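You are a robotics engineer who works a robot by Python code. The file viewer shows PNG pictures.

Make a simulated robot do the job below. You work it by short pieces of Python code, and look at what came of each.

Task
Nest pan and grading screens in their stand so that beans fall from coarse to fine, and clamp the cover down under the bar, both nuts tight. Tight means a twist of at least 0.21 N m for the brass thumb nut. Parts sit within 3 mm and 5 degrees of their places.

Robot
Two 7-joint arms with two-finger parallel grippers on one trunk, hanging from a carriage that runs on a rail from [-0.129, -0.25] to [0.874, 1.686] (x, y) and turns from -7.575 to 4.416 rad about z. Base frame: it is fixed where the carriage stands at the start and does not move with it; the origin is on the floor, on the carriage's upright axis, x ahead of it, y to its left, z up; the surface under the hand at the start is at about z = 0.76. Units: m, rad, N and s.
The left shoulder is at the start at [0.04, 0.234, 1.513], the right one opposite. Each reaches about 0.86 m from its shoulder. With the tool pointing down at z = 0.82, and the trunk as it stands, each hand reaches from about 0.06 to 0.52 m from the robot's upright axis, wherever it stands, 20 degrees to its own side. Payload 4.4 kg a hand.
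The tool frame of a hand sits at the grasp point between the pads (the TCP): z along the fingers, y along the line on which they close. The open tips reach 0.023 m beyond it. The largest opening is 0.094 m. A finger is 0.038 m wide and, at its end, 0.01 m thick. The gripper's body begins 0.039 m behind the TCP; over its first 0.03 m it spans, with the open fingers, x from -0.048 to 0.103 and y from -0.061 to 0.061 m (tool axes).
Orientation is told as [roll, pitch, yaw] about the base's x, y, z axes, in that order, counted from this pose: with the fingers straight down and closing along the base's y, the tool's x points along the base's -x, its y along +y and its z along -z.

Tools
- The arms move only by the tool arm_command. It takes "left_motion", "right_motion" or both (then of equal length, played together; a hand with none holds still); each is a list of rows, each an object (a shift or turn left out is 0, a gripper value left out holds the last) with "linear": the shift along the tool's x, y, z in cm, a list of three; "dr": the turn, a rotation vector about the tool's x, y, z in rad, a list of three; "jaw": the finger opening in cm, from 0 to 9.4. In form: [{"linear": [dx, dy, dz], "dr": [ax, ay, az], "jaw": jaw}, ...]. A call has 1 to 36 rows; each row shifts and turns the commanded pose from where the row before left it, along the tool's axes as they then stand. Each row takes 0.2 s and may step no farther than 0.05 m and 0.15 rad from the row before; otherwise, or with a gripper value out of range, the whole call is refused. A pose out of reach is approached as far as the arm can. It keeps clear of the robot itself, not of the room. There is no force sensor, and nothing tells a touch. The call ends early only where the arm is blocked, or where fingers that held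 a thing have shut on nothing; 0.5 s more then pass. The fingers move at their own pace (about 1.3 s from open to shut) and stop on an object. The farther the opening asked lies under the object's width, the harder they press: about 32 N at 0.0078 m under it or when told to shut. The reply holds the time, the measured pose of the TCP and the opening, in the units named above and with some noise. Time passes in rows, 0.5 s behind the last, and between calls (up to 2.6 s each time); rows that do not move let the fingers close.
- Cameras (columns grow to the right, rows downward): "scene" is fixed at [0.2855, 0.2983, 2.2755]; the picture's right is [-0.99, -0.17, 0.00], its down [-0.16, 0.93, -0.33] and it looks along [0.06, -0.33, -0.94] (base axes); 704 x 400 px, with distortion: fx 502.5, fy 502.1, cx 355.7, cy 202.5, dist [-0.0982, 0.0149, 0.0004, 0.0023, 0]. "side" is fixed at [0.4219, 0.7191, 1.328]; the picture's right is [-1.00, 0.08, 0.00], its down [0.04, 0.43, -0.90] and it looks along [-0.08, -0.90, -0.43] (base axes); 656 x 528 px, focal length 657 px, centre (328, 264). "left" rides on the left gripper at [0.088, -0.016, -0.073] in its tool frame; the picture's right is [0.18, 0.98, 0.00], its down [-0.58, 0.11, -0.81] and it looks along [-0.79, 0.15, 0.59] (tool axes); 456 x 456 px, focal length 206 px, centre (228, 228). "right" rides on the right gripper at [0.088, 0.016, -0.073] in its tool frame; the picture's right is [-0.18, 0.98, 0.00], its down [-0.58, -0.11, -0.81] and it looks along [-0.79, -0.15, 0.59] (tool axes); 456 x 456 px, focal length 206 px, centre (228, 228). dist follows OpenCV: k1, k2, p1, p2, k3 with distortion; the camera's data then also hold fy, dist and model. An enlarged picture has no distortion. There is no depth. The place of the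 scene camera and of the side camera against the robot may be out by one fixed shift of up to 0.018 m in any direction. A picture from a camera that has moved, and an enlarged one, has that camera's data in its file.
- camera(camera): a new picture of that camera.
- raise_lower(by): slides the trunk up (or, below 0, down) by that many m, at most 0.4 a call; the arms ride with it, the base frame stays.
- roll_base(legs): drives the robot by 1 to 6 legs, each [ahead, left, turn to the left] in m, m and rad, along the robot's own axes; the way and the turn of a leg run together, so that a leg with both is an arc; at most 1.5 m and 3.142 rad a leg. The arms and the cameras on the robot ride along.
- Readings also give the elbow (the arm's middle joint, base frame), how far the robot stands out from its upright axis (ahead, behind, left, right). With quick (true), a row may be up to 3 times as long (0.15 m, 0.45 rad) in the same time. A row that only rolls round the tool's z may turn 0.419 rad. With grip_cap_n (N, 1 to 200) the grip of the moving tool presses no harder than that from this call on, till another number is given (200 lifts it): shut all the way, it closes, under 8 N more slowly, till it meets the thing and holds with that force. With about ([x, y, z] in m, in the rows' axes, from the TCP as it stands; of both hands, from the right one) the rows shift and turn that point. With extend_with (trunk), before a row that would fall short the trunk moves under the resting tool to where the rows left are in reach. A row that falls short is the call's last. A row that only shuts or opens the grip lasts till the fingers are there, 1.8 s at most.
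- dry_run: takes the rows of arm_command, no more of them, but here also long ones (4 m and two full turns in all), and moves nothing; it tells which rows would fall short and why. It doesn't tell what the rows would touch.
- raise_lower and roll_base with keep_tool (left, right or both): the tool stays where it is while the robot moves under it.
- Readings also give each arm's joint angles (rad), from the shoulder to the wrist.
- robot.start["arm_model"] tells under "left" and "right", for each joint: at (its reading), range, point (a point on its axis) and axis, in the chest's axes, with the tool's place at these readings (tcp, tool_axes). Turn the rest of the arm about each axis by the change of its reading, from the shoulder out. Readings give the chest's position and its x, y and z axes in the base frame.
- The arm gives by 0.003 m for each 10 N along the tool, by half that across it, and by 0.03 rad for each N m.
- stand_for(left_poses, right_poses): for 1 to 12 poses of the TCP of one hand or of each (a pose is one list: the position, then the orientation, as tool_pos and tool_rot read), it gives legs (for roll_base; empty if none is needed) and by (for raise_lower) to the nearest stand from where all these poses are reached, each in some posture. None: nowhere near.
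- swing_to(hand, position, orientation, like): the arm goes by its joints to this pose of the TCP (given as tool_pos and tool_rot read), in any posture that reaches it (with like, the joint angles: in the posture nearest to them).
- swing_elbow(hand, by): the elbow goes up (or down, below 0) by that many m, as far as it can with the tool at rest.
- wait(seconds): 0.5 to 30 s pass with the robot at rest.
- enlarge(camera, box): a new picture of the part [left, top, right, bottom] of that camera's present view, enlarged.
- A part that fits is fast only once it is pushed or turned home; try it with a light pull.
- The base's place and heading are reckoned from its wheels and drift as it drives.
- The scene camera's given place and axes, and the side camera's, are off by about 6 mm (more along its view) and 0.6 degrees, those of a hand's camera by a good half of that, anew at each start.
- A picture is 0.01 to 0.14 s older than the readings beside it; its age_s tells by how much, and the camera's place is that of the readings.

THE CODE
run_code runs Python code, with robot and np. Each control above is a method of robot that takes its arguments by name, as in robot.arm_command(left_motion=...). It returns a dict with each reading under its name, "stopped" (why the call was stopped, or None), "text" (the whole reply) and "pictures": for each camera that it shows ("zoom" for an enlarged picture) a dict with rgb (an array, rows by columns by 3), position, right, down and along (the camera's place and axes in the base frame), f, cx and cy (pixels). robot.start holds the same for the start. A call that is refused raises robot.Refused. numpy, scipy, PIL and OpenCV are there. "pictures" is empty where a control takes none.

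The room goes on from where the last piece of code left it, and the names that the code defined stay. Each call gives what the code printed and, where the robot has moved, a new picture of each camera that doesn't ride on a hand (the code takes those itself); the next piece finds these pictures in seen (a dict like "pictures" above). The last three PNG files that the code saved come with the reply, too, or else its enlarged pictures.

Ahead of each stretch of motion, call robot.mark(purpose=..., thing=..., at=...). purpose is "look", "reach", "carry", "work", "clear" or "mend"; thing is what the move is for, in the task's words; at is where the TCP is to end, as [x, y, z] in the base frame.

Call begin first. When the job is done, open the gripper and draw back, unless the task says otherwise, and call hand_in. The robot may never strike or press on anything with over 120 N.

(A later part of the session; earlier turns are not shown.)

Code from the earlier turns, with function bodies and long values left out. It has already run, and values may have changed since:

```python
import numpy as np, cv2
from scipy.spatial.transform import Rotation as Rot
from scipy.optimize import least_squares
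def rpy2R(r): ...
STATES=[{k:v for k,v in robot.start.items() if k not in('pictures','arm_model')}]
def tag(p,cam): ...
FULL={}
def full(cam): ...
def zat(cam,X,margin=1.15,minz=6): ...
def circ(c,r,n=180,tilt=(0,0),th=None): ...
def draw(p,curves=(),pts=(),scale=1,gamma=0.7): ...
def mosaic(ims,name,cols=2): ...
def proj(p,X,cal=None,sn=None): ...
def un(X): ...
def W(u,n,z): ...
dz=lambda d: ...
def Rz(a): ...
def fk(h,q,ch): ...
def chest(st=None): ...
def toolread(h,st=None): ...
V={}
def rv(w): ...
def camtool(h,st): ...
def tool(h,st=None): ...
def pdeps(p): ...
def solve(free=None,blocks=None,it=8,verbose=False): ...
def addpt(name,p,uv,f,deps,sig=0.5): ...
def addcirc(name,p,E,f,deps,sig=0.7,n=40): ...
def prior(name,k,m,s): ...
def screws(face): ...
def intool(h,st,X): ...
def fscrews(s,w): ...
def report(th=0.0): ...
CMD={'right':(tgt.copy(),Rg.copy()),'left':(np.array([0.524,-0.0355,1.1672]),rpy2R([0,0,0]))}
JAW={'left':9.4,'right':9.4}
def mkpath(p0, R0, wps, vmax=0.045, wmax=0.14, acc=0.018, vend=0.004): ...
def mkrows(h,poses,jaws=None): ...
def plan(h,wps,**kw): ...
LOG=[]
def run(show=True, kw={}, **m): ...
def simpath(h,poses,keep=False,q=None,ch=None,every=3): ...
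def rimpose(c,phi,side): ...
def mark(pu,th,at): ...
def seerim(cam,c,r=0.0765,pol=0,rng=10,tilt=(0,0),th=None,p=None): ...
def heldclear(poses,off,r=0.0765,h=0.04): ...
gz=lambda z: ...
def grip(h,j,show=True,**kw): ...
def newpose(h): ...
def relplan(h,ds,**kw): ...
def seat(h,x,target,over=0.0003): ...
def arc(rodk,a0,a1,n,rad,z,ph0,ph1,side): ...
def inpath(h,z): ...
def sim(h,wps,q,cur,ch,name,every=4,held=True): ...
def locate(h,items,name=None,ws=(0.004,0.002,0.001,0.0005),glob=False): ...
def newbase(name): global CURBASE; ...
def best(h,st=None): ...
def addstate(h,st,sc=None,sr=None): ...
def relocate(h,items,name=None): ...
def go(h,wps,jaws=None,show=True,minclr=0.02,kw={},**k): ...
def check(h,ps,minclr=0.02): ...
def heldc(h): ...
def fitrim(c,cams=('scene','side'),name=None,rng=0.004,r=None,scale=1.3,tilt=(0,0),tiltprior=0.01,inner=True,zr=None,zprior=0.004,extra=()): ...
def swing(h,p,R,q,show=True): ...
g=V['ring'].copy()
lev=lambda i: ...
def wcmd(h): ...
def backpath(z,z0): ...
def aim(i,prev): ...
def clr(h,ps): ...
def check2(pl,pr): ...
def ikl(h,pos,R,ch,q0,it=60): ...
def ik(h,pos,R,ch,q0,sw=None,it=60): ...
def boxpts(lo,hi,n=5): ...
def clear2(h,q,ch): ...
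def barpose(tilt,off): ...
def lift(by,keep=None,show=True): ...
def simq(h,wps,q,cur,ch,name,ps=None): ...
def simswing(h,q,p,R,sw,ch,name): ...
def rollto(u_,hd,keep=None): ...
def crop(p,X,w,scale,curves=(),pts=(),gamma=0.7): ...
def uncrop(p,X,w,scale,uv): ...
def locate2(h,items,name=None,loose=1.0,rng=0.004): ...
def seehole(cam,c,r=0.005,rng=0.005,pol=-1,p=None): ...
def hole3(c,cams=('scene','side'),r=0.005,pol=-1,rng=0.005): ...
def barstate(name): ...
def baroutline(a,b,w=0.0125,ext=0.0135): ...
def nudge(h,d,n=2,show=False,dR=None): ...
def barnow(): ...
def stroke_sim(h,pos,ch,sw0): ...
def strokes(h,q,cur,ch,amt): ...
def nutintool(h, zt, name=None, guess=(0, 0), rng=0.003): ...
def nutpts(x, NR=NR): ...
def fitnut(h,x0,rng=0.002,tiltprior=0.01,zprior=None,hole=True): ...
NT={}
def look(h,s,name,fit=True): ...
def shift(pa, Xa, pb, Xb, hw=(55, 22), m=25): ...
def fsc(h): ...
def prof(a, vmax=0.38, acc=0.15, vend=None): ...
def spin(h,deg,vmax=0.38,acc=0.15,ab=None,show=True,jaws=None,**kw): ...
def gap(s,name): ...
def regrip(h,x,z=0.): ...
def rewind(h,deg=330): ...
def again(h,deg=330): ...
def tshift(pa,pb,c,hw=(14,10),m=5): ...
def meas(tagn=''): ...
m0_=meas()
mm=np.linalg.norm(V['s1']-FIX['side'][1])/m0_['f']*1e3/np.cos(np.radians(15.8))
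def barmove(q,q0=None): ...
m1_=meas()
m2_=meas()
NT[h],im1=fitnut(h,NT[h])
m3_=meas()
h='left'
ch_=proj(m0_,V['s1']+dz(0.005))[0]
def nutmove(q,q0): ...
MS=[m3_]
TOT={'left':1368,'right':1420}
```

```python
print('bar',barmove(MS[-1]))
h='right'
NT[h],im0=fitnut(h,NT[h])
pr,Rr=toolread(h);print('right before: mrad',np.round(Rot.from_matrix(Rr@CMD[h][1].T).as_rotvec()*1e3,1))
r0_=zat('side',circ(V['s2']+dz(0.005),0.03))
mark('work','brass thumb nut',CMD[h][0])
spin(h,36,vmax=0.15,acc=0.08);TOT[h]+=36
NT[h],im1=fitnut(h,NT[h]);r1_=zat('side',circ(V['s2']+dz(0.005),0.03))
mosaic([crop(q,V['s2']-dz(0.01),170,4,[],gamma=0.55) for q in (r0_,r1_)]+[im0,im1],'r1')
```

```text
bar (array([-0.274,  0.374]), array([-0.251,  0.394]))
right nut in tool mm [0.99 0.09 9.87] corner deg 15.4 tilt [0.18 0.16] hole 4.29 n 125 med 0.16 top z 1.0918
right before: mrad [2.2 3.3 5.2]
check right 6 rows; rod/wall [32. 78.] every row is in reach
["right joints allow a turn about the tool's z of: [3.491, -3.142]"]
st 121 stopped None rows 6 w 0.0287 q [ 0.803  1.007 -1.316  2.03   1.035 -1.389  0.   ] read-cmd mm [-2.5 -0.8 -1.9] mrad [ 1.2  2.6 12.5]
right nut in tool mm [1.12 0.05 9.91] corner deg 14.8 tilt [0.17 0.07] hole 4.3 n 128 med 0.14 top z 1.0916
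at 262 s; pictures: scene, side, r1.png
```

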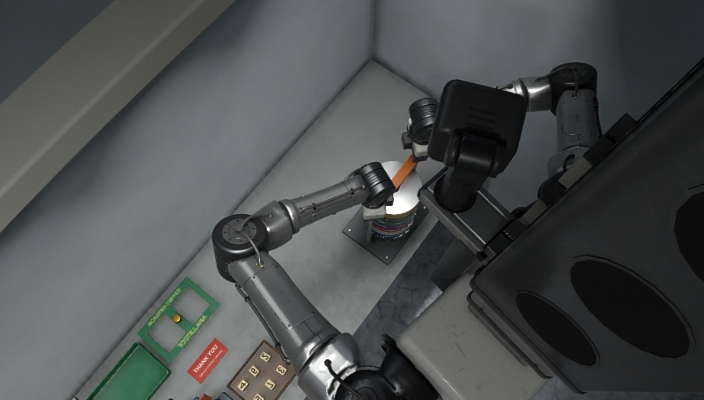

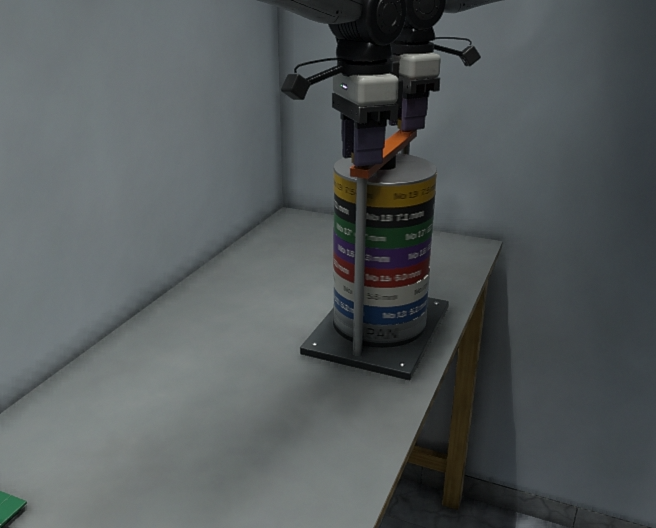

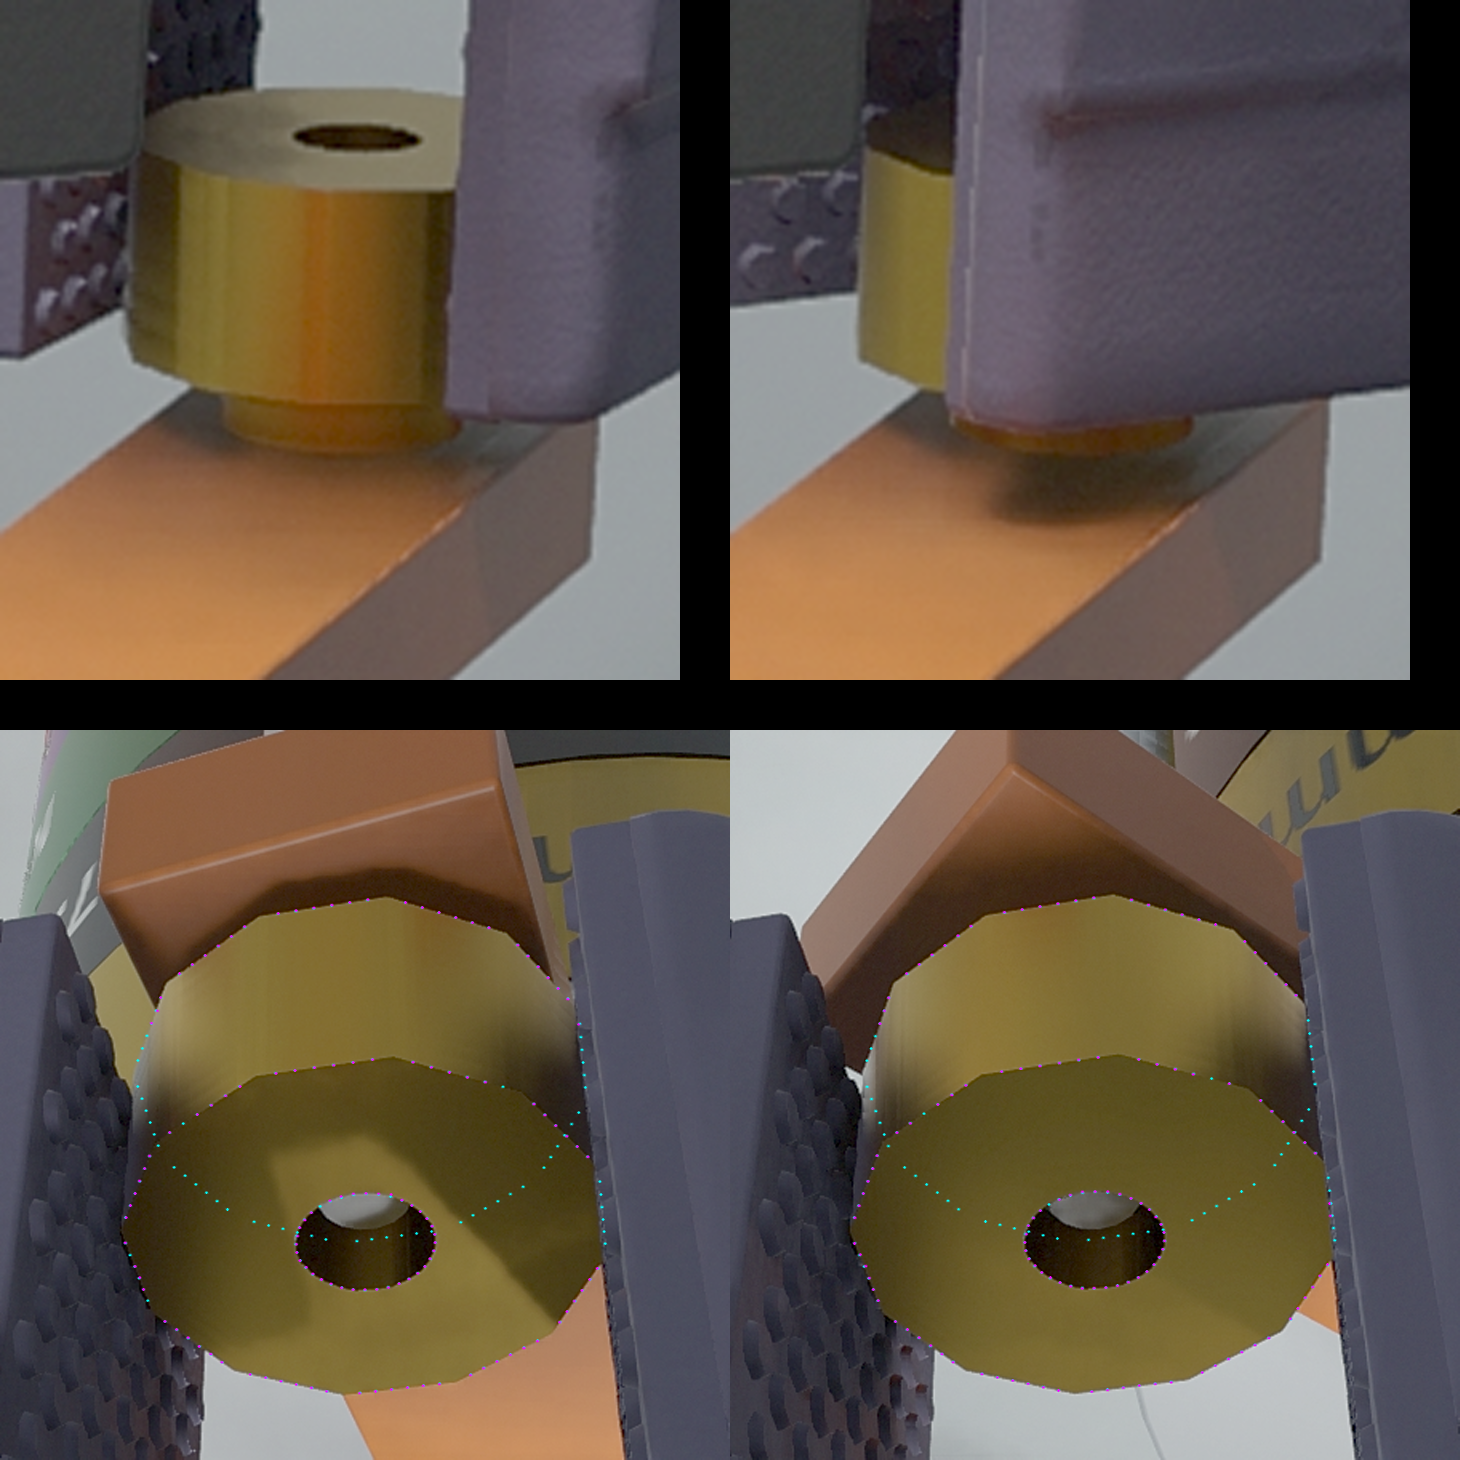

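```python
mark('work','both brass thumb nuts',CMD['right'][0])
mv={}
for h,deg in(('left',6),('right',8)):
    p,R=CMD[h];mv[h]=([(p,R@Rz(np.radians(deg)*s)) for s in(0.35,0.7,1.0)],None);TOT[h]+=deg
run(**mv)
ims=[]
for h in('left','right'):
    NT[h],im=fitnut(h,NT[h]);ims.append(im)
MS.append(meas());print(barmove(MS[-1]))
mosaic(ims,'r2')
```

```text
st 122 t 262.4 stopped None chest [0.0811, 0.1558, 1.4904] [0.0801, 0.1572, -0.667]
  l [0.3139, -0.1262, 1.1025] [0.003, -0.003, -2.961] w 0.0293 q [ 1.299  0.056 -1.946  1.747  1.216 -1.246 -0.497] sw 118 clr [ 33. 516.]
  r [0.2211, -0.3057, 1.1021] [0.003, 0.004, 0.219] w 0.0289 q [ 0.787  1.004 -1.297  2.028  1.03  -1.398  0.131] sw 82 clr [30. 80.]
  rows 3 left read-cmd mm [-0.6 -0.8 -1.9] mrad [-3.5  2.4 11.6]
  rows 3 right read-cmd mm [-1.6  0.9 -1. ] mrad [ 2.1  4.5 15.1]
["left joints allow a turn about the tool's z of: [2.618, -4.189]", "right joints allow a turn about the tool's z of: [3.491, -3.316]"]
left nut in tool mm [ 0.87 -0.12 11.78] corner deg 8.6 tilt [0.22 0.59] hole 4.3 n 131 med 0.2 top z 1.0916
right nut in tool mm [ 1.74 -0.02  9.92] corner deg 12.3 tilt [0.14 0.03] hole 4.29 n 130 med 0.12 top z 1.0917
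(array([-0.286,  0.361]), array([-0.248,  0.384]))
at 262 s; pictures: scene, side, r2.png
```

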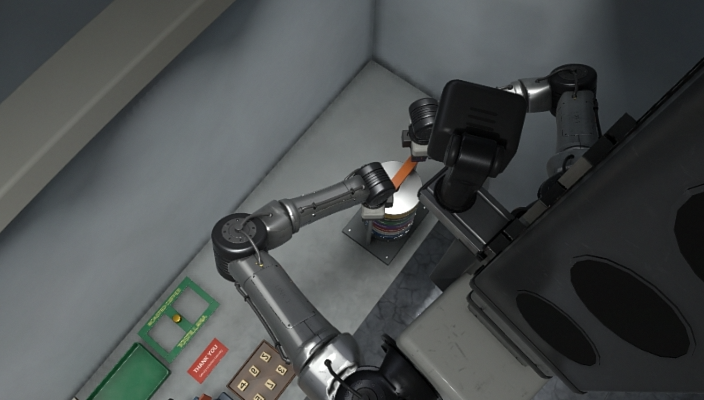

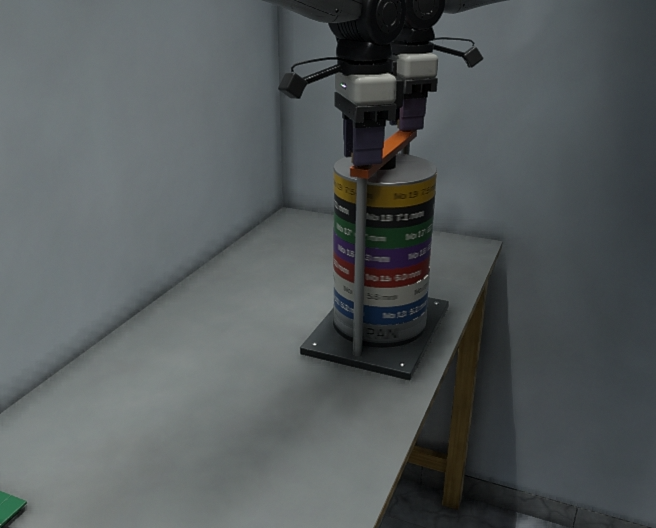

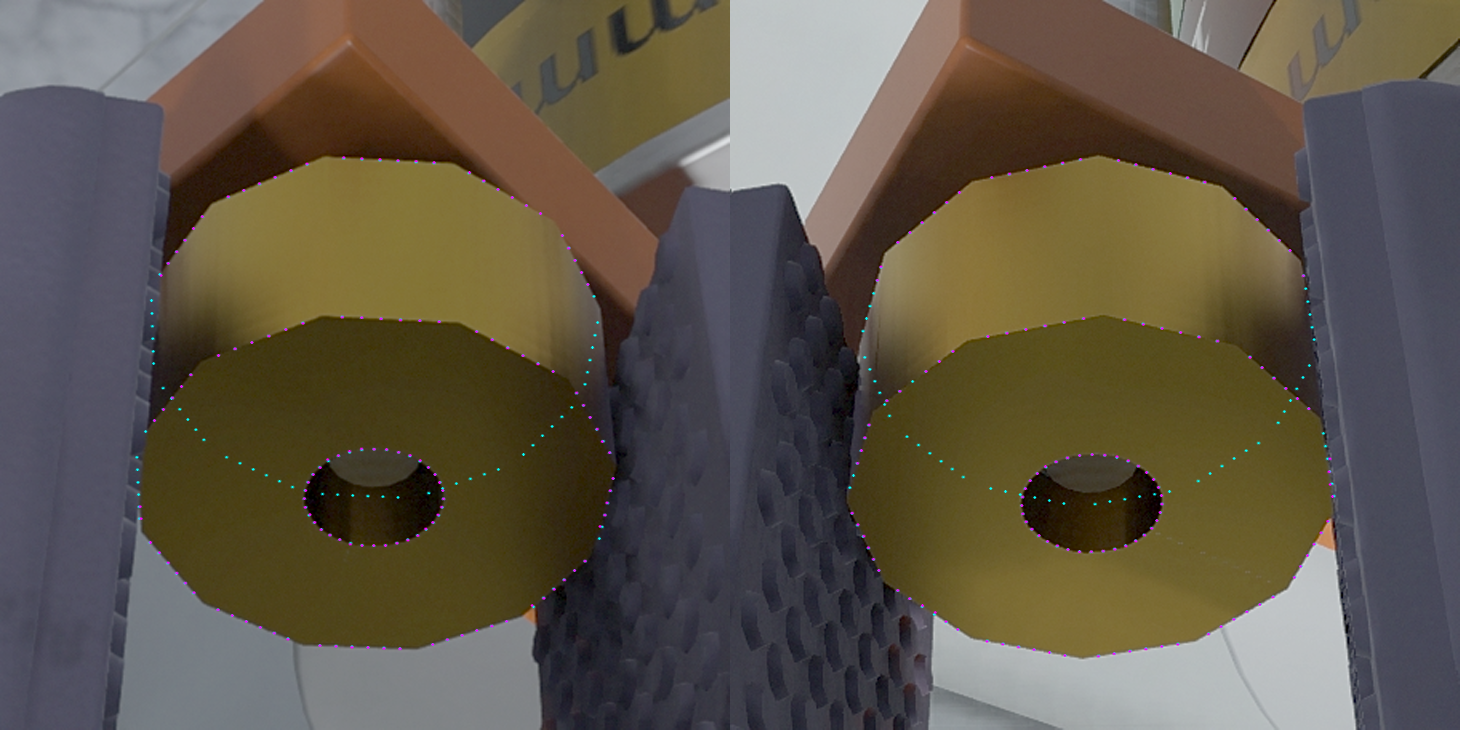

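```python
mv={}
for h,deg in(('left',10),('right',8)):
    p,R=CMD[h];mv[h]=([(p,R@Rz(np.radians(deg)*s)) for s in(0.0,0.0,0.1,0.35,0.6,0.85,1.0)],None);TOT[h]+=deg
run(kw=dict(grip_cap_n=27),**mv)
ims=[]
for h in('left','right'):
    NT[h],im=fitnut(h,NT[h]);ims.append(im)
MS.append(meas());print(barmove(MS[-1]))
mosaic(ims,'r3')
```

```text
st 123 t 264.2 stopped None chest [0.0813, 0.1557, 1.4905] [0.0801, 0.1573, -0.667]
  l [0.3145, -0.1259, 1.1038] [0.0, 0.0, -3.133] w 0.0292 q [ 1.314  0.047 -1.962  1.745  1.229 -1.236 -0.661] sw 119 clr [ 33. 514.]
  r [0.2237, -0.3061, 1.1019] [0.002, -0.002, 0.077] w 0.029 q [ 0.77   1.002 -1.272  2.028  1.025 -1.403  0.267] sw 81 clr [32. 80.]
  rows 7 left read-cmd mm [ 0.  -0.5 -0.6] mrad [ 0.   0.  14.1]
  rows 7 right read-cmd mm [ 1.   0.5 -1.2] mrad [ 2.1 -1.9 12.7]
["left joints allow a turn about the tool's z of: [2.443, -4.363]", "right joints allow a turn about the tool's z of: [3.316, -3.491]"]
left nut in tool mm [ 1.16 -0.11 12.4 ] corner deg 29.9 tilt [-0.01  0.37] hole 4.3 n 131 med 0.18 top z 1.0919
right nut in tool mm [2.82 0.05 9.97] corner deg 7.1 tilt [0.13 0.37] hole 4.29 n 133 med 0.13 top z 1.092
(array([-0.292,  0.36 ]), array([-0.24 ,  0.377]))
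at 264 s; pictures: scene, side, r3.png
```

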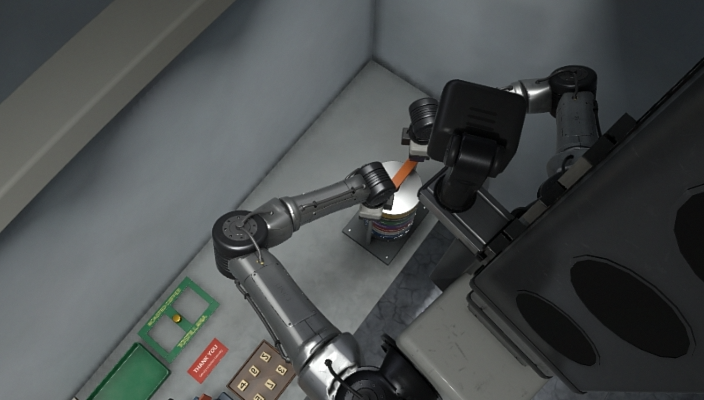

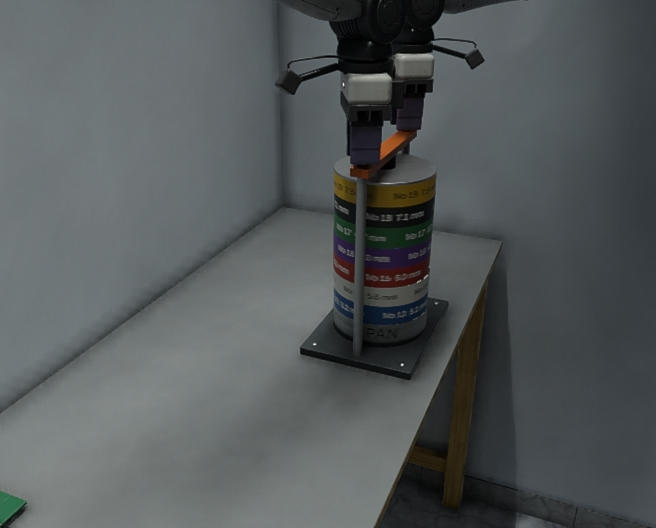

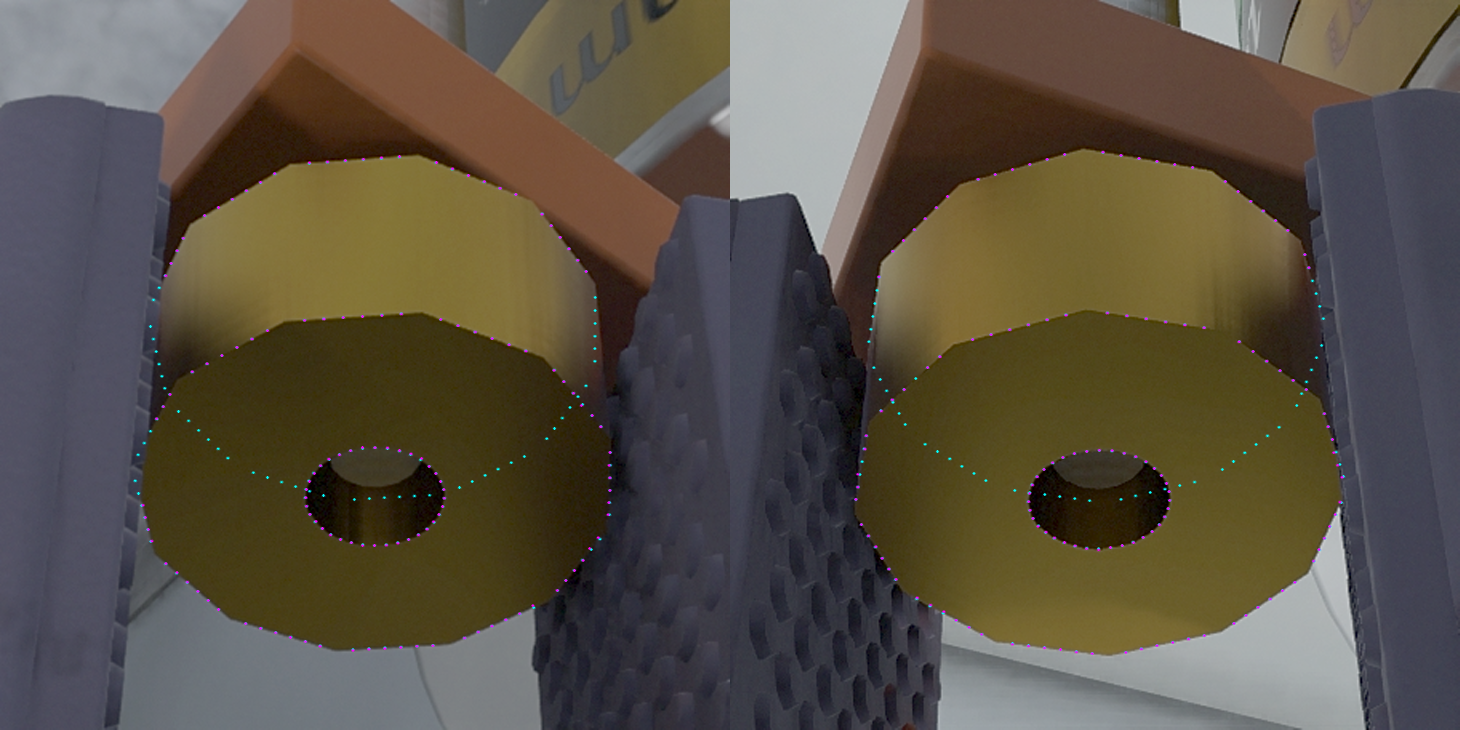

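```python
def shot(h): return robot.camera(camera=h)['pictures'][h]
BEF={h:[shot(h) for _ in range(3)] for h in('left','right')}
sb_=zat('side',np.vstack([circ(tool('left')[0]+dz(0.09),0.1),circ(tool('right')[0]+dz(0.09),0.1)]))
mark('clear','both brass thumb nuts',CMD['right'][0])
JAW['left']=JAW['right']=5.0
run(left=([CMD['left']],[5.0]),right=([CMD['right']],[5.0]))
AFT={h:[shot(h) for _ in range(3)] for h in('left','right')}
sa_=tag(robot.enlarge(camera='side',box=sb_['box'])['pictures']['zoom'],'side')
NF={}
for h in('left','right'): NF[h],im=fitnut(h,NT[h],rng=0.003)
av=lambda L:(np.mean([(p['rgb']/255.) for p in L],0)**0.55*255).astype(np.uint8)
from PIL import Image
Image.fromarray(np.vstack([np.hstack([av(BEF[h]),av(AFT[h])]) for h in('left','right')])).resize((1368,1368)).save('rel.png')
```

```text
st 124 t 265.3 stopped None chest [0.0813, 0.1556, 1.4904] [0.0801, 0.1572, -0.667]
  l [0.3129, -0.1241, 1.1059] [-0.001, 0.0, 3.139] w 0.05 q [ 1.316  0.047 -1.962  1.747  1.23  -1.236 -0.67 ] sw 119 clr [ 34. 514.]
  r [0.2229, -0.306, 1.1025] [0.001, -0.003, 0.068] w 0.0499 q [ 0.77   1.002 -1.271  2.03   1.026 -1.405  0.278] sw 81 clr [32. 80.]
  rows 1 left read-cmd mm [-1.6  1.3  1.5] mrad [ 1.  -0.   2.9]
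  rows 1 right read-cmd mm [ 0.2  0.6 -0.6] mrad [ 1.2 -2.9  3.7]
["left joints allow a turn about the tool's z of: [2.443, -4.363]", "right joints allow a turn about the tool's z of: [3.316, -3.491]"]
left nut in tool mm [ 1.18 -0.14 13.29] corner deg 29.5 tilt [0.07 0.34] hole 4.31 n 136 med 0.17 top z 1.0922
right nut in tool mm [ 2.8   0.06 10.9 ] corner deg 6.6 tilt [0.15 0.39] hole 4.3 n 135 med 0.14 top z 1.0919
at 265 s; pictures: scene, side, rel.png
```

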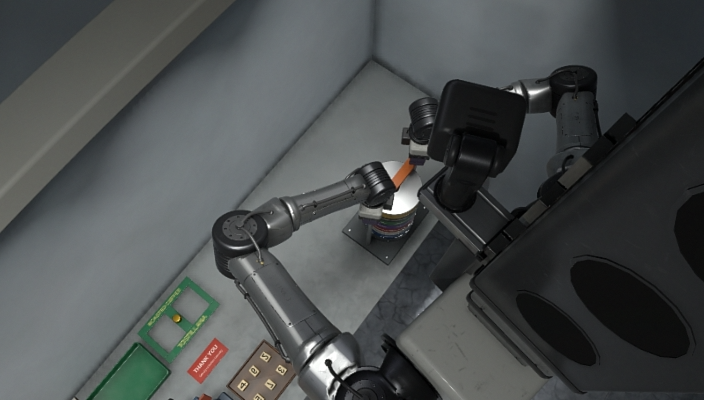

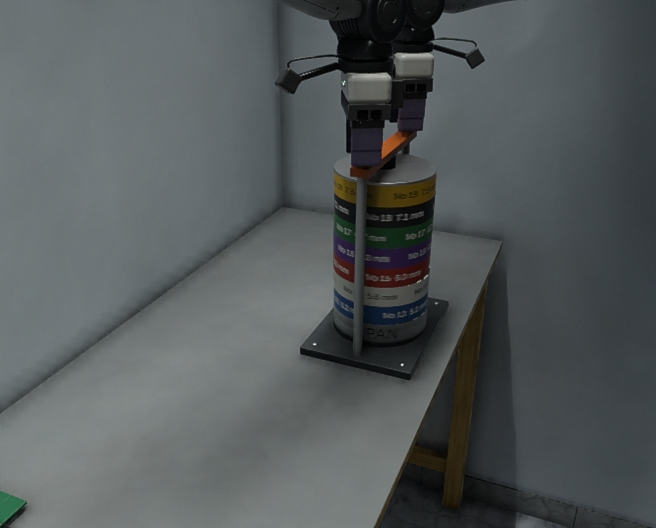

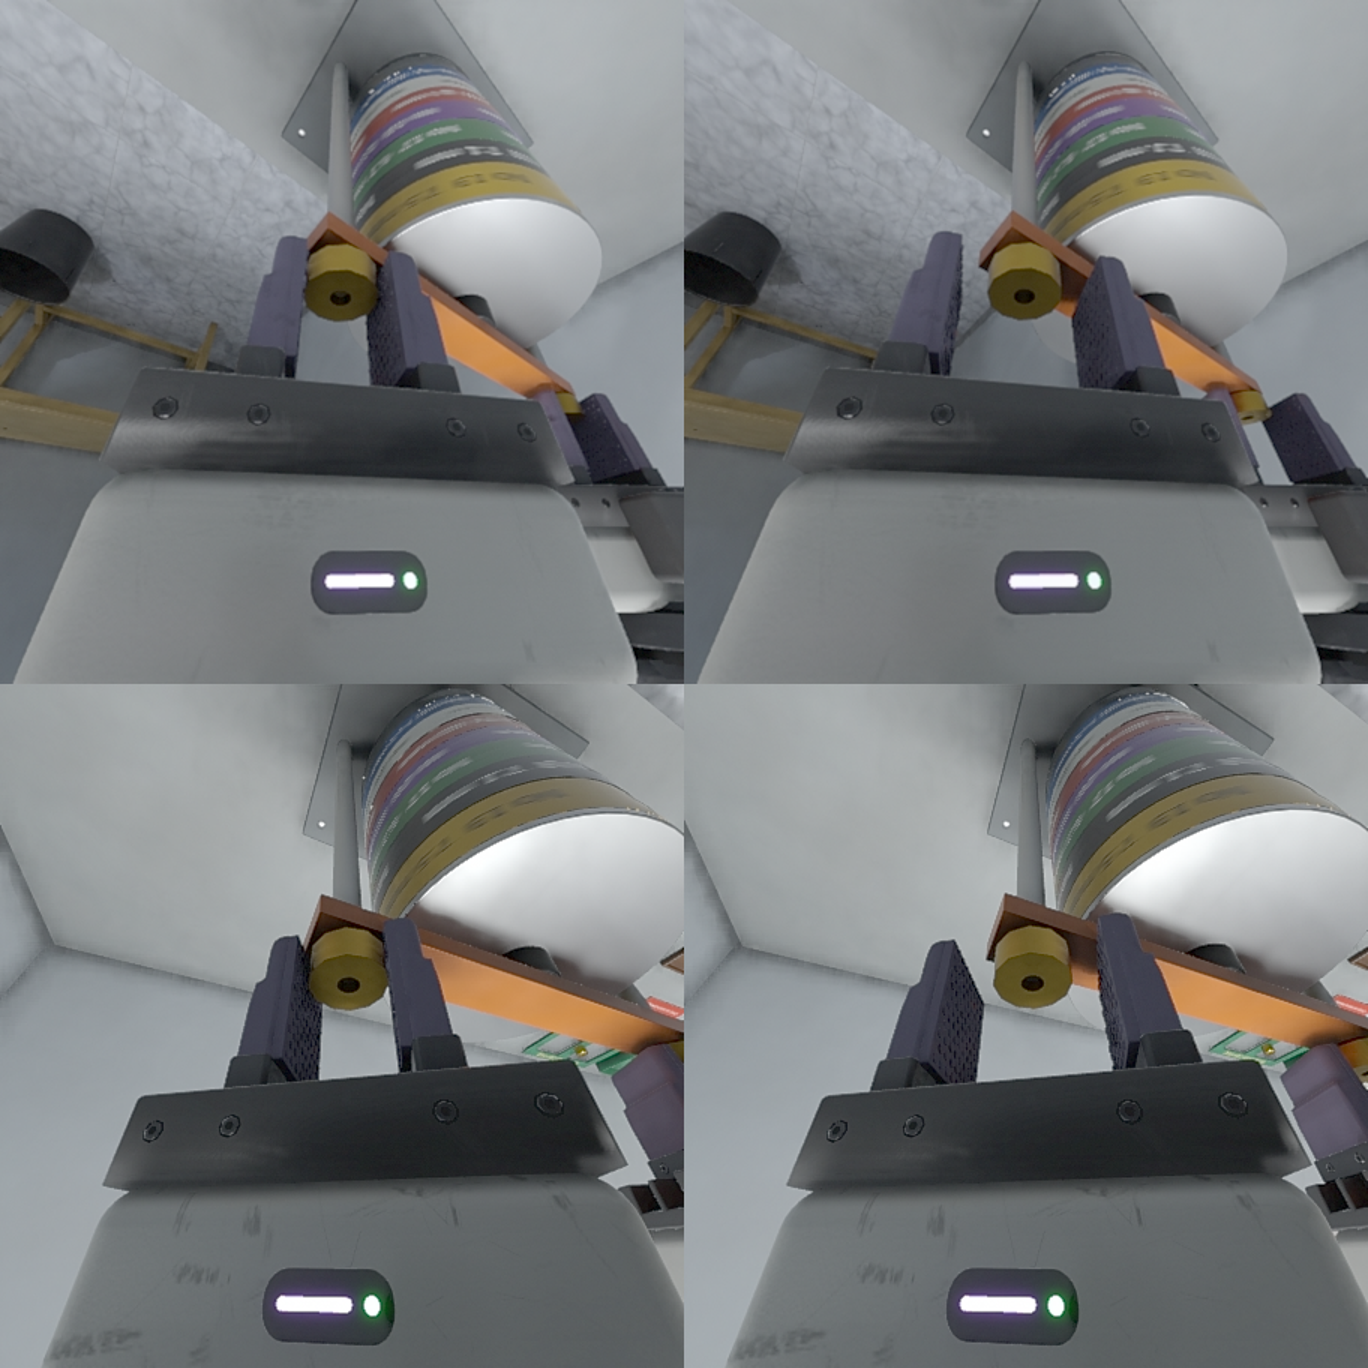

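```python
def spring(h,regions):
    a=cv2.cvtColor(av(BEF[h]),cv2.COLOR_RGB2GRAY).astype(np.float32);b=cv2.cvtColor(av(AFT[h]),cv2.COLOR_RGB2GRAY).astype(np.float32)
    hp=lambda x:np.clip((cv2.GaussianBlur(x,(0,0),0.8)-cv2.GaussianBlur(x,(0,0),6))*3+128,0,255).astype(np.uint8);a,b=hp(a),hp(b)
    m=np.zeros_like(a)
    for l,t,r,bb in regions: m[t:bb,l:r]=255
    P=cv2.goodFeaturesToTrack(a,200,0.02,6,mask=m);P2,ok,_=cv2.calcOpticalFlowPyrLK(a,b,P,None,winSize=(17,17),maxLevel=1);P,P2=P[ok[:,0]==1,0],P2[ok[:,0]==1,0]
    p=BEF[h][0];Rc=np.array([p['right'],p['down'],p['along']]).T;o=np.array(p['position']);t=np.array(STATES[-2][h+'_tool_pos'])
    d=np.c_[(P-[p['cx'],p['cy']])/p['f'],np.ones(len(P))]@Rc.T
    X=o+d*np.clip((0.76-o[2])/np.minimum(d[:,2],-0.1),0,3)[:,None];fl=np.array([un(x)[1]<0.25 for x in X]);X[fl]=(o+d*np.clip((0-o[2])/np.minimum(d[:,2],-0.1),0,2)[:,None])[fl]
    def f(w):
        Q=rv(w);c=((X-(t+dz(0.0009)+Q@(o-t)))@(Q@Rc));return (c[:,:2]/c[:,2:]*p['f']+[p['cx'],p['cy']]-P2).ravel()
    r=least_squares(f,np.zeros(3),loss='soft_l1',f_scale=0.1,x_scale=1e-3);print(h,len(P),'spring mrad',np.round(r.x*1e3,2),'res px',np.median(np.abs(r.fun)).round(3),'-> N m',round(-r.x[2]/0.03,3))
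spring('left',[(10,40,150,290),(180,50,215,110),(335,50,365,105)])
spring('right',[(15,150,60,200),(195,60,220,110),(370,15,400,50),(340,228,410,250),(432,195,450,222)])
```

```text
left 85 spring mrad [-0.11 -0.1  -9.76] res px 0.074 -> N m 0.325
right 22 spring mrad [ 0.42  0.11 -8.66] res px 0.261 -> N m 0.289
at 265 s; pictures: none, as the robot has not moved
```

```python
cm={}
for s0,mm_ in LOG:
    for h in mm_: cm[h,s0+1]=mm_[h][0][-1]
ch0=chest()
for h in('left','right'):
    last=None
    for s in range(76,len(STATES)):
        last=cm.get((h,s),last)
        if last is None or (h=='left' and s<112) or (h=='right' and s<93): continue
        S=STATES[s];R=rpy2R(S[h+'_tool_rot']);key=[k for k in S if h in k and 'joint' in k and 'allow' not in k][0];q=np.array(S[key]);Rq=fk(h,q,ch0)[1]
        print(h,s,S['time_s'],'moved' if (h,s) in cm else '     ','w',S[h+'_grip_width'],'lag',np.round(Rot.from_matrix(R@last[1].T).as_rotvec()[2]*1e3,1),'by joints',np.round(Rot.from_matrix(Rq@last[1].T).as_rotvec()[2]*1e3,1),q[6])
```

```text
left 112 244.3 moved w 0.0287 lag 2.1 by joints 1.3 2.763
left 113 248.3 moved w 0.0286 lag 0.9 by joints 1.7 -2.126
left 114 249.8 moved w 0.0286 lag -0.8 by joints -0.6 -2.775
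left 115 250.5 moved w 0.0398 lag -0.8 by joints -2.4 -2.779
left 116 253.6 moved w 0.0398 lag 2.0 by joints 3.9 1.716
left 117 255.3 moved w 0.0287 lag 4.0 by joints 5.2 1.719
left 118 256.9 moved w 0.0287 lag 4.1 by joints 4.1 1.075
left 119 258.6 moved w 0.0287 lag 3.7 by joints 3.6 0.255
left 120 260.0 moved w 0.0288 lag 14.9 by joints 14.6 -0.393
left 121 261.6       w 0.0287 lag 3.9 by joints 3.1 -0.405
left 122 262.4 moved w 0.0293 lag 11.6 by joints 10.8 -0.497
left 123 264.2 moved w 0.0292 lag 14.1 by joints 14.4 -0.661
left 124 265.3 moved w 0.05 lag 2.9 by joints 4.0 -0.67
right 93 204.3 moved w 0.0289 lag -0.2 by joints 2.6 2.738
right 94 205.7 moved w 0.0397 lag 2.8 by joints 2.2 2.738
right 95 208.9 moved w 0.0397 lag 2.8 by joints 4.5 -2.292
right 96 210.0 moved w 0.0288 lag 4.8 by joints 5.5 -2.293
right 97 212.2 moved w 0.0287 lag 3.2 by joints 4.7 -0.604
right 98 214.2       w 0.0287 lag 5.2 by joints 6.7 -0.606
right 99 215.5       w 0.0287 lag 5.2 by joints 6.7 -0.606
right 100 216.4       w 0.0287 lag 5.2 by joints 6.7 -0.606
right 101 220.2       w 0.0287 lag 5.2 by joints 7.5 -0.606
right 102 220.9       w 0.0287 lag 5.2 by joints 7.5 -0.606
right 103 224.5       w 0.0287 lag 5.2 by joints 6.7 -0.606
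right 104 225.5       w 0.0287 lag 5.2 by joints 6.7 -0.606
right 105 229.3       w 0.0287 lag 5.2 by joints 8.4 -0.606
right 106 230.2       w 0.0287 lag 5.2 by joints 8.4 -0.606
right 107 233.7       w 0.0287 lag 5.2 by joints 5.8 -0.606
right 108 234.9       w 0.0287 lag 5.2 by joints 5.8 -0.606
right 109 238.7       w 0.0287 lag 5.2 by joints 8.4 -0.606
right 110 239.6       w 0.0287 lag 5.2 by joints 8.4 -0.606
right 111 243.2       w 0.0287 lag 5.2 by joints 7.5 -0.606
right 112 244.3       w 0.0287 lag 5.2 by joints 7.5 -0.606
right 113 248.3       w 0.0287 lag 5.2 by joints 7.5 -0.606
right 114 249.8       w 0.0287 lag 5.2 by joints 7.5 -0.606
right 115 250.5       w 0.0287 lag 5.2 by joints 7.5 -0.606
right 116 253.6       w 0.0287 lag 5.2 by joints 7.5 -0.606
right 117 255.3       w 0.0287 lag 5.2 by joints 7.5 -0.606
right 118 256.9       w 0.0287 lag 5.2 by joints 7.2 -0.606
right 119 258.6       w 0.0287 lag 5.2 by joints 8.4 -0.606
right 120 260.0       w 0.0287 lag 5.2 by joints 7.1 -0.606
right 121 261.6 moved w 0.0287 lag 12.5 by joints 13.3 0.0
right 122 262.4 moved w 0.0289 lag 15.1 by joints 16.2 0.131
right 123 264.2 moved w 0.029 lag 12.7 by joints 12.5 0.267
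right 124 265.3 moved w 0.0499 lag 3.7 by joints 2.6 0.278
at 265 s; pictures: none, as the robot has not moved
```

```python
pl0,Rl0=wcmd('left');pr0,Rr0=wcmd('right')
pl=plan('left',[(pl0+dz(0.06),Rl0,0.025),(pl0+dz(0.11)+(W(0.08,0,0)-W(0,0,0)),Rl0,0)],vmax=0.03,acc=0.01)
pr=plan('right',[(pr0+dz(0.11),Rr0,0)],vmax=0.022,acc=0.008)
N=max(len(pl),len(pr));pl=pl+[pl[-1]]*(N-len(pl));pr=pr+[pr[-1]]*(N-len(pr))
t=robot.dry_run(left_motion=mkrows('left',pl),right_motion=mkrows('right',pr))['text'];a,b=clr('left',pl),clr('right',pr);print(N,t,a,b)
assert t.startswith('every row') and min(a.min(),b.min())>0.02
mark('clear','both brass thumb nuts',pr[-1][0])
js=[None,None,8.0]
run(left=(pl,js),right=(pr,js))
f1=zat('side',np.vstack([circ(np.r_[g[:2],0.76],0.12),circ(np.r_[g[:2],1.1],0.12)]))
f2=zat('side',np.vstack([circ(np.r_[g[:2],1.0],0.09),circ(np.r_[g[:2],1.1],0.09)]))
f3=zat('scene',np.vstack([circ(np.r_[g[:2],0.76],0.13),circ(np.r_[g[:2],1.1],0.13)]))
mosaic([draw(f,[],scale=1.25,gamma=0.7) for f in(f1,f2,f3)]+[draw(full('left'),[],scale=1.4,gamma=0.7)],'final')
```

```text
8 every row is in reach [0.0402 0.5157] [0.0372 0.0651]
st 125 t 267.4 stopped None chest [0.0817, 0.1575, 1.4915] [0.0801, 0.1572, -0.667]
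  l [0.3514, -0.0527, 1.2137] [0.001, 0.0, 3.139] w 0.0802 q [ 1.508  0.281 -1.871  2.119  1.347 -1.333 -0.606] sw 111 clr [159. 596.]
  r [0.223, -0.3054, 1.2123] [-0.001, -0.003, 0.068] w 0.08 q [ 0.915  1.063 -1.159  2.194  1.222 -1.602  0.328] sw 79 clr [143.  67.]
  rows 8 left read-cmd mm [ 0.2  1.7 -0.7] mrad [-1.   0.   2.9]
  rows 8 right read-cmd mm [ 0.3  1.2 -0.8] mrad [-0.8 -3.1  3.7]
["left joints allow a turn about the tool's z of: [2.443, -3.84]", "right joints allow a turn about the tool's z of: [2.793, -3.316]"]
at 267 s; pictures: scene, side, final.png
```

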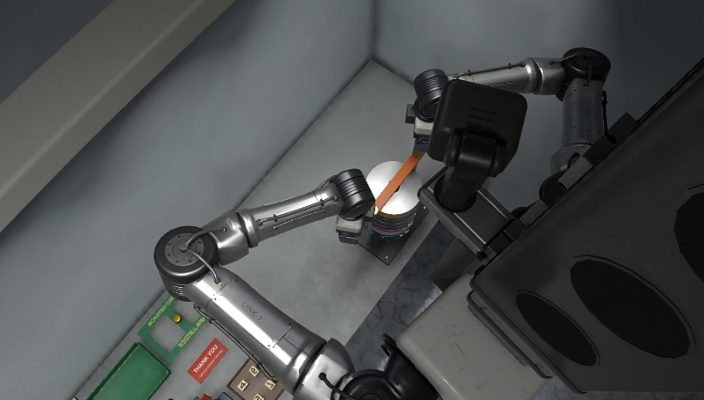

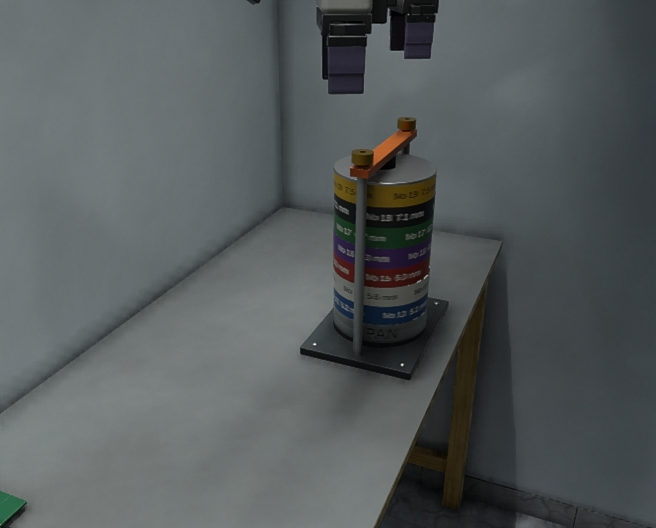

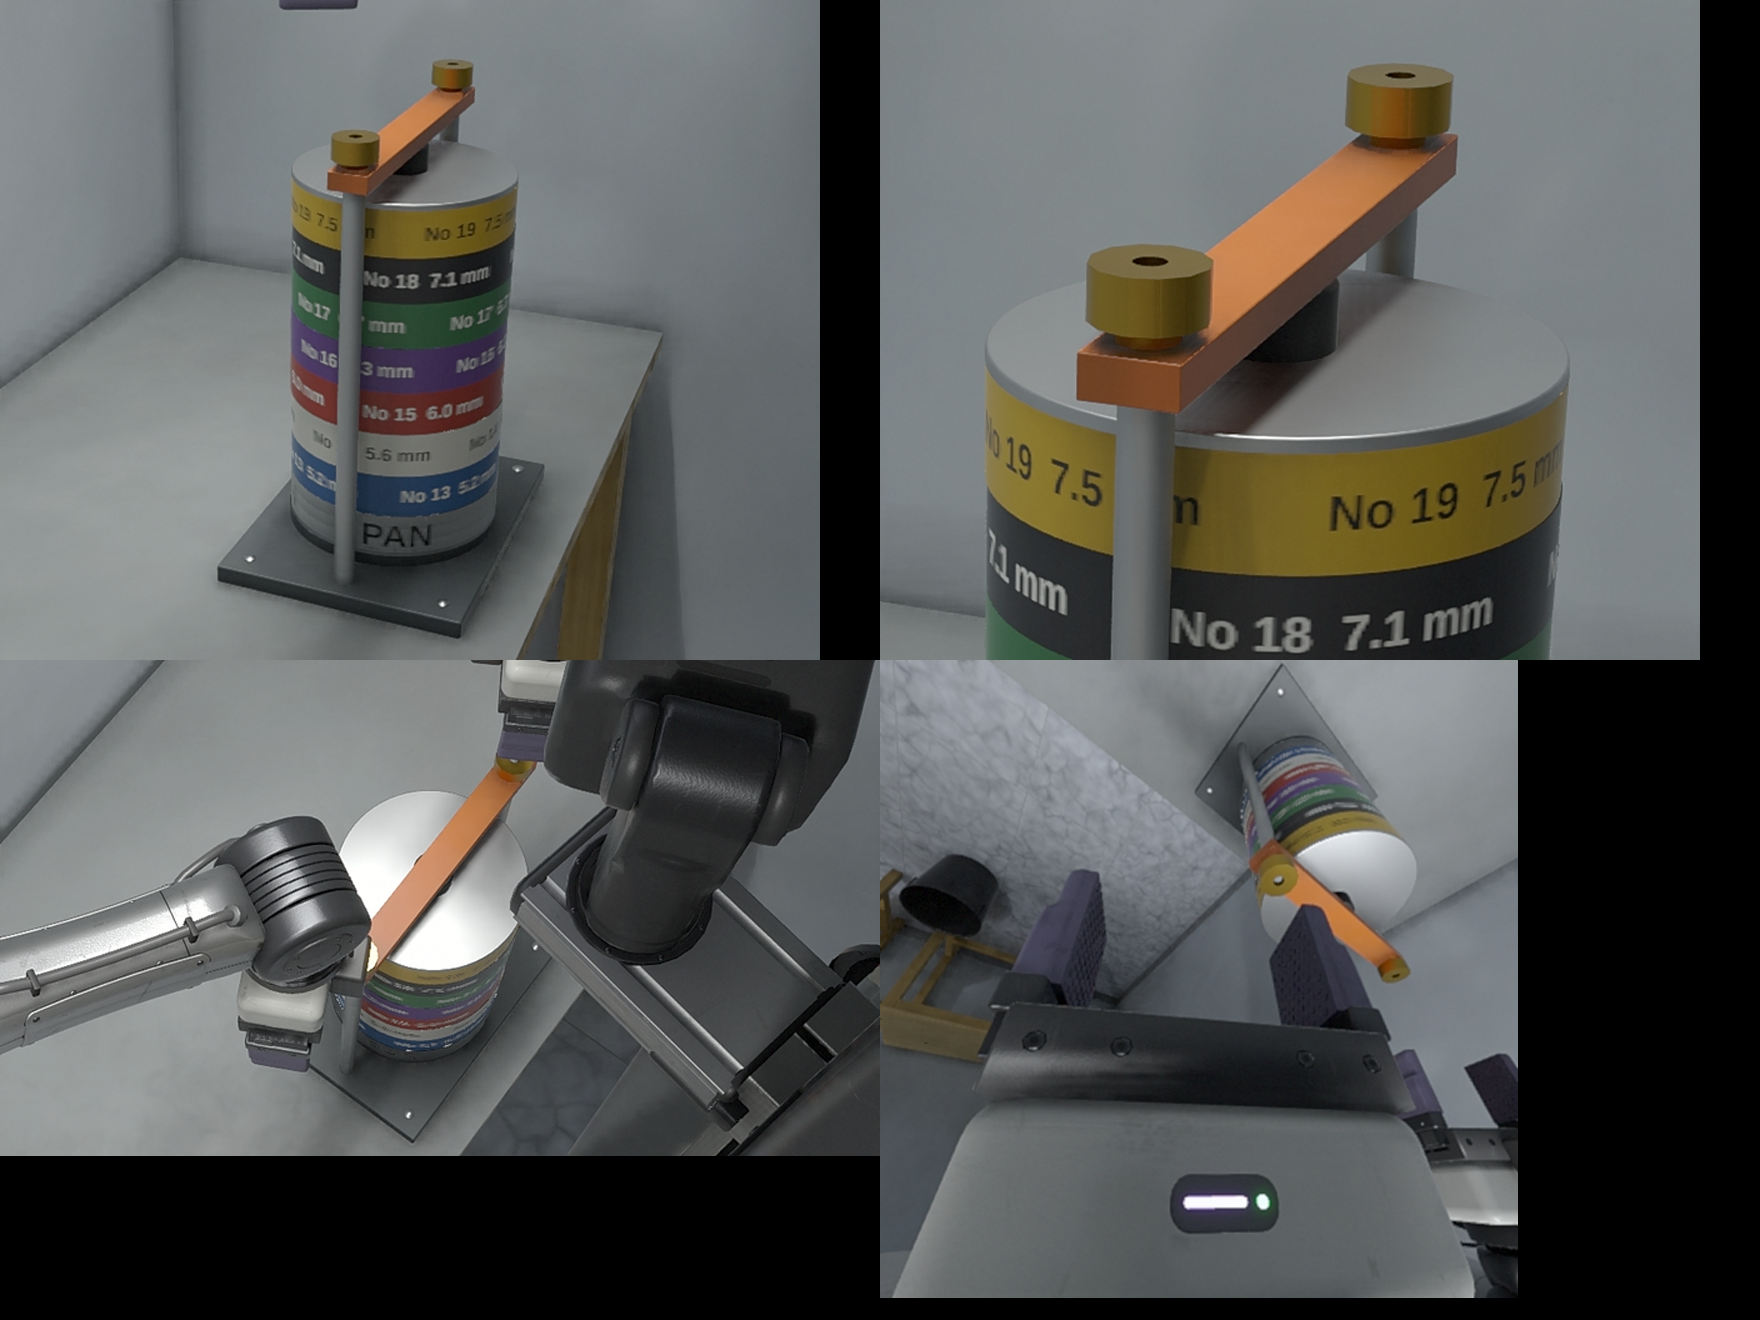

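```python
mf_=meas();print('bar',barmove(mf_))
for nm,c in(('cover left rim',(160,365)),('No 19 text',(235,478))): print(nm,np.round(tshift(m0_,mf_,np.array(c),hw=(22,22),m=8)*mm,2))
a=FULL['side',79];b=full('side')
for i,c in enumerate([(392,198),(392,217),(404,237),(404,256),(392,277),(390,296),(404,313),(388,332)]): print(i,np.round(tshift(a,b,np.array(c),hw=(18,7),m=4)*1.45,2))
```

```text
bar (array([-0.217,  0.349]), array([-0.244,  0.357]))
cover left rim [0.02 0.17]
No 19 text [-0.02  0.06]
0 [-0.56 -0.  ]
1 [-0.05  0.04]
2 [0.06 0.05]
3 [-0.08  0.04]
4 [-0.    0.03]
5 [-0.04  0.08]
6 [-0.06  0.01]
7 [-0.07  0.08]
at 267 s; pictures: 774_zoom.png
```

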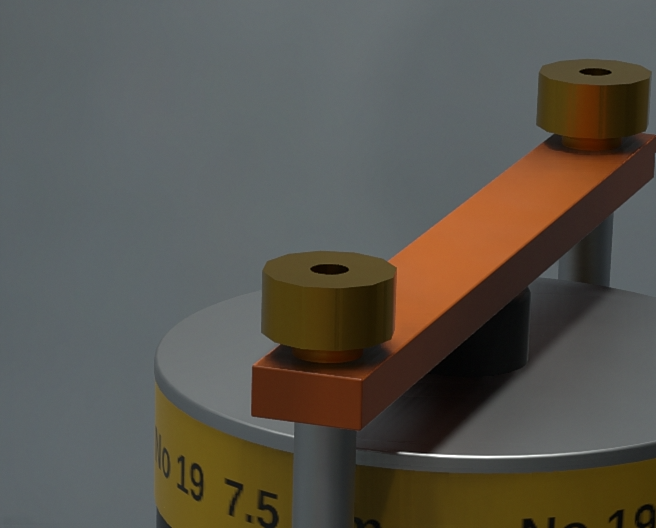

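Request:
hand_in()

```text
Handed in.
```

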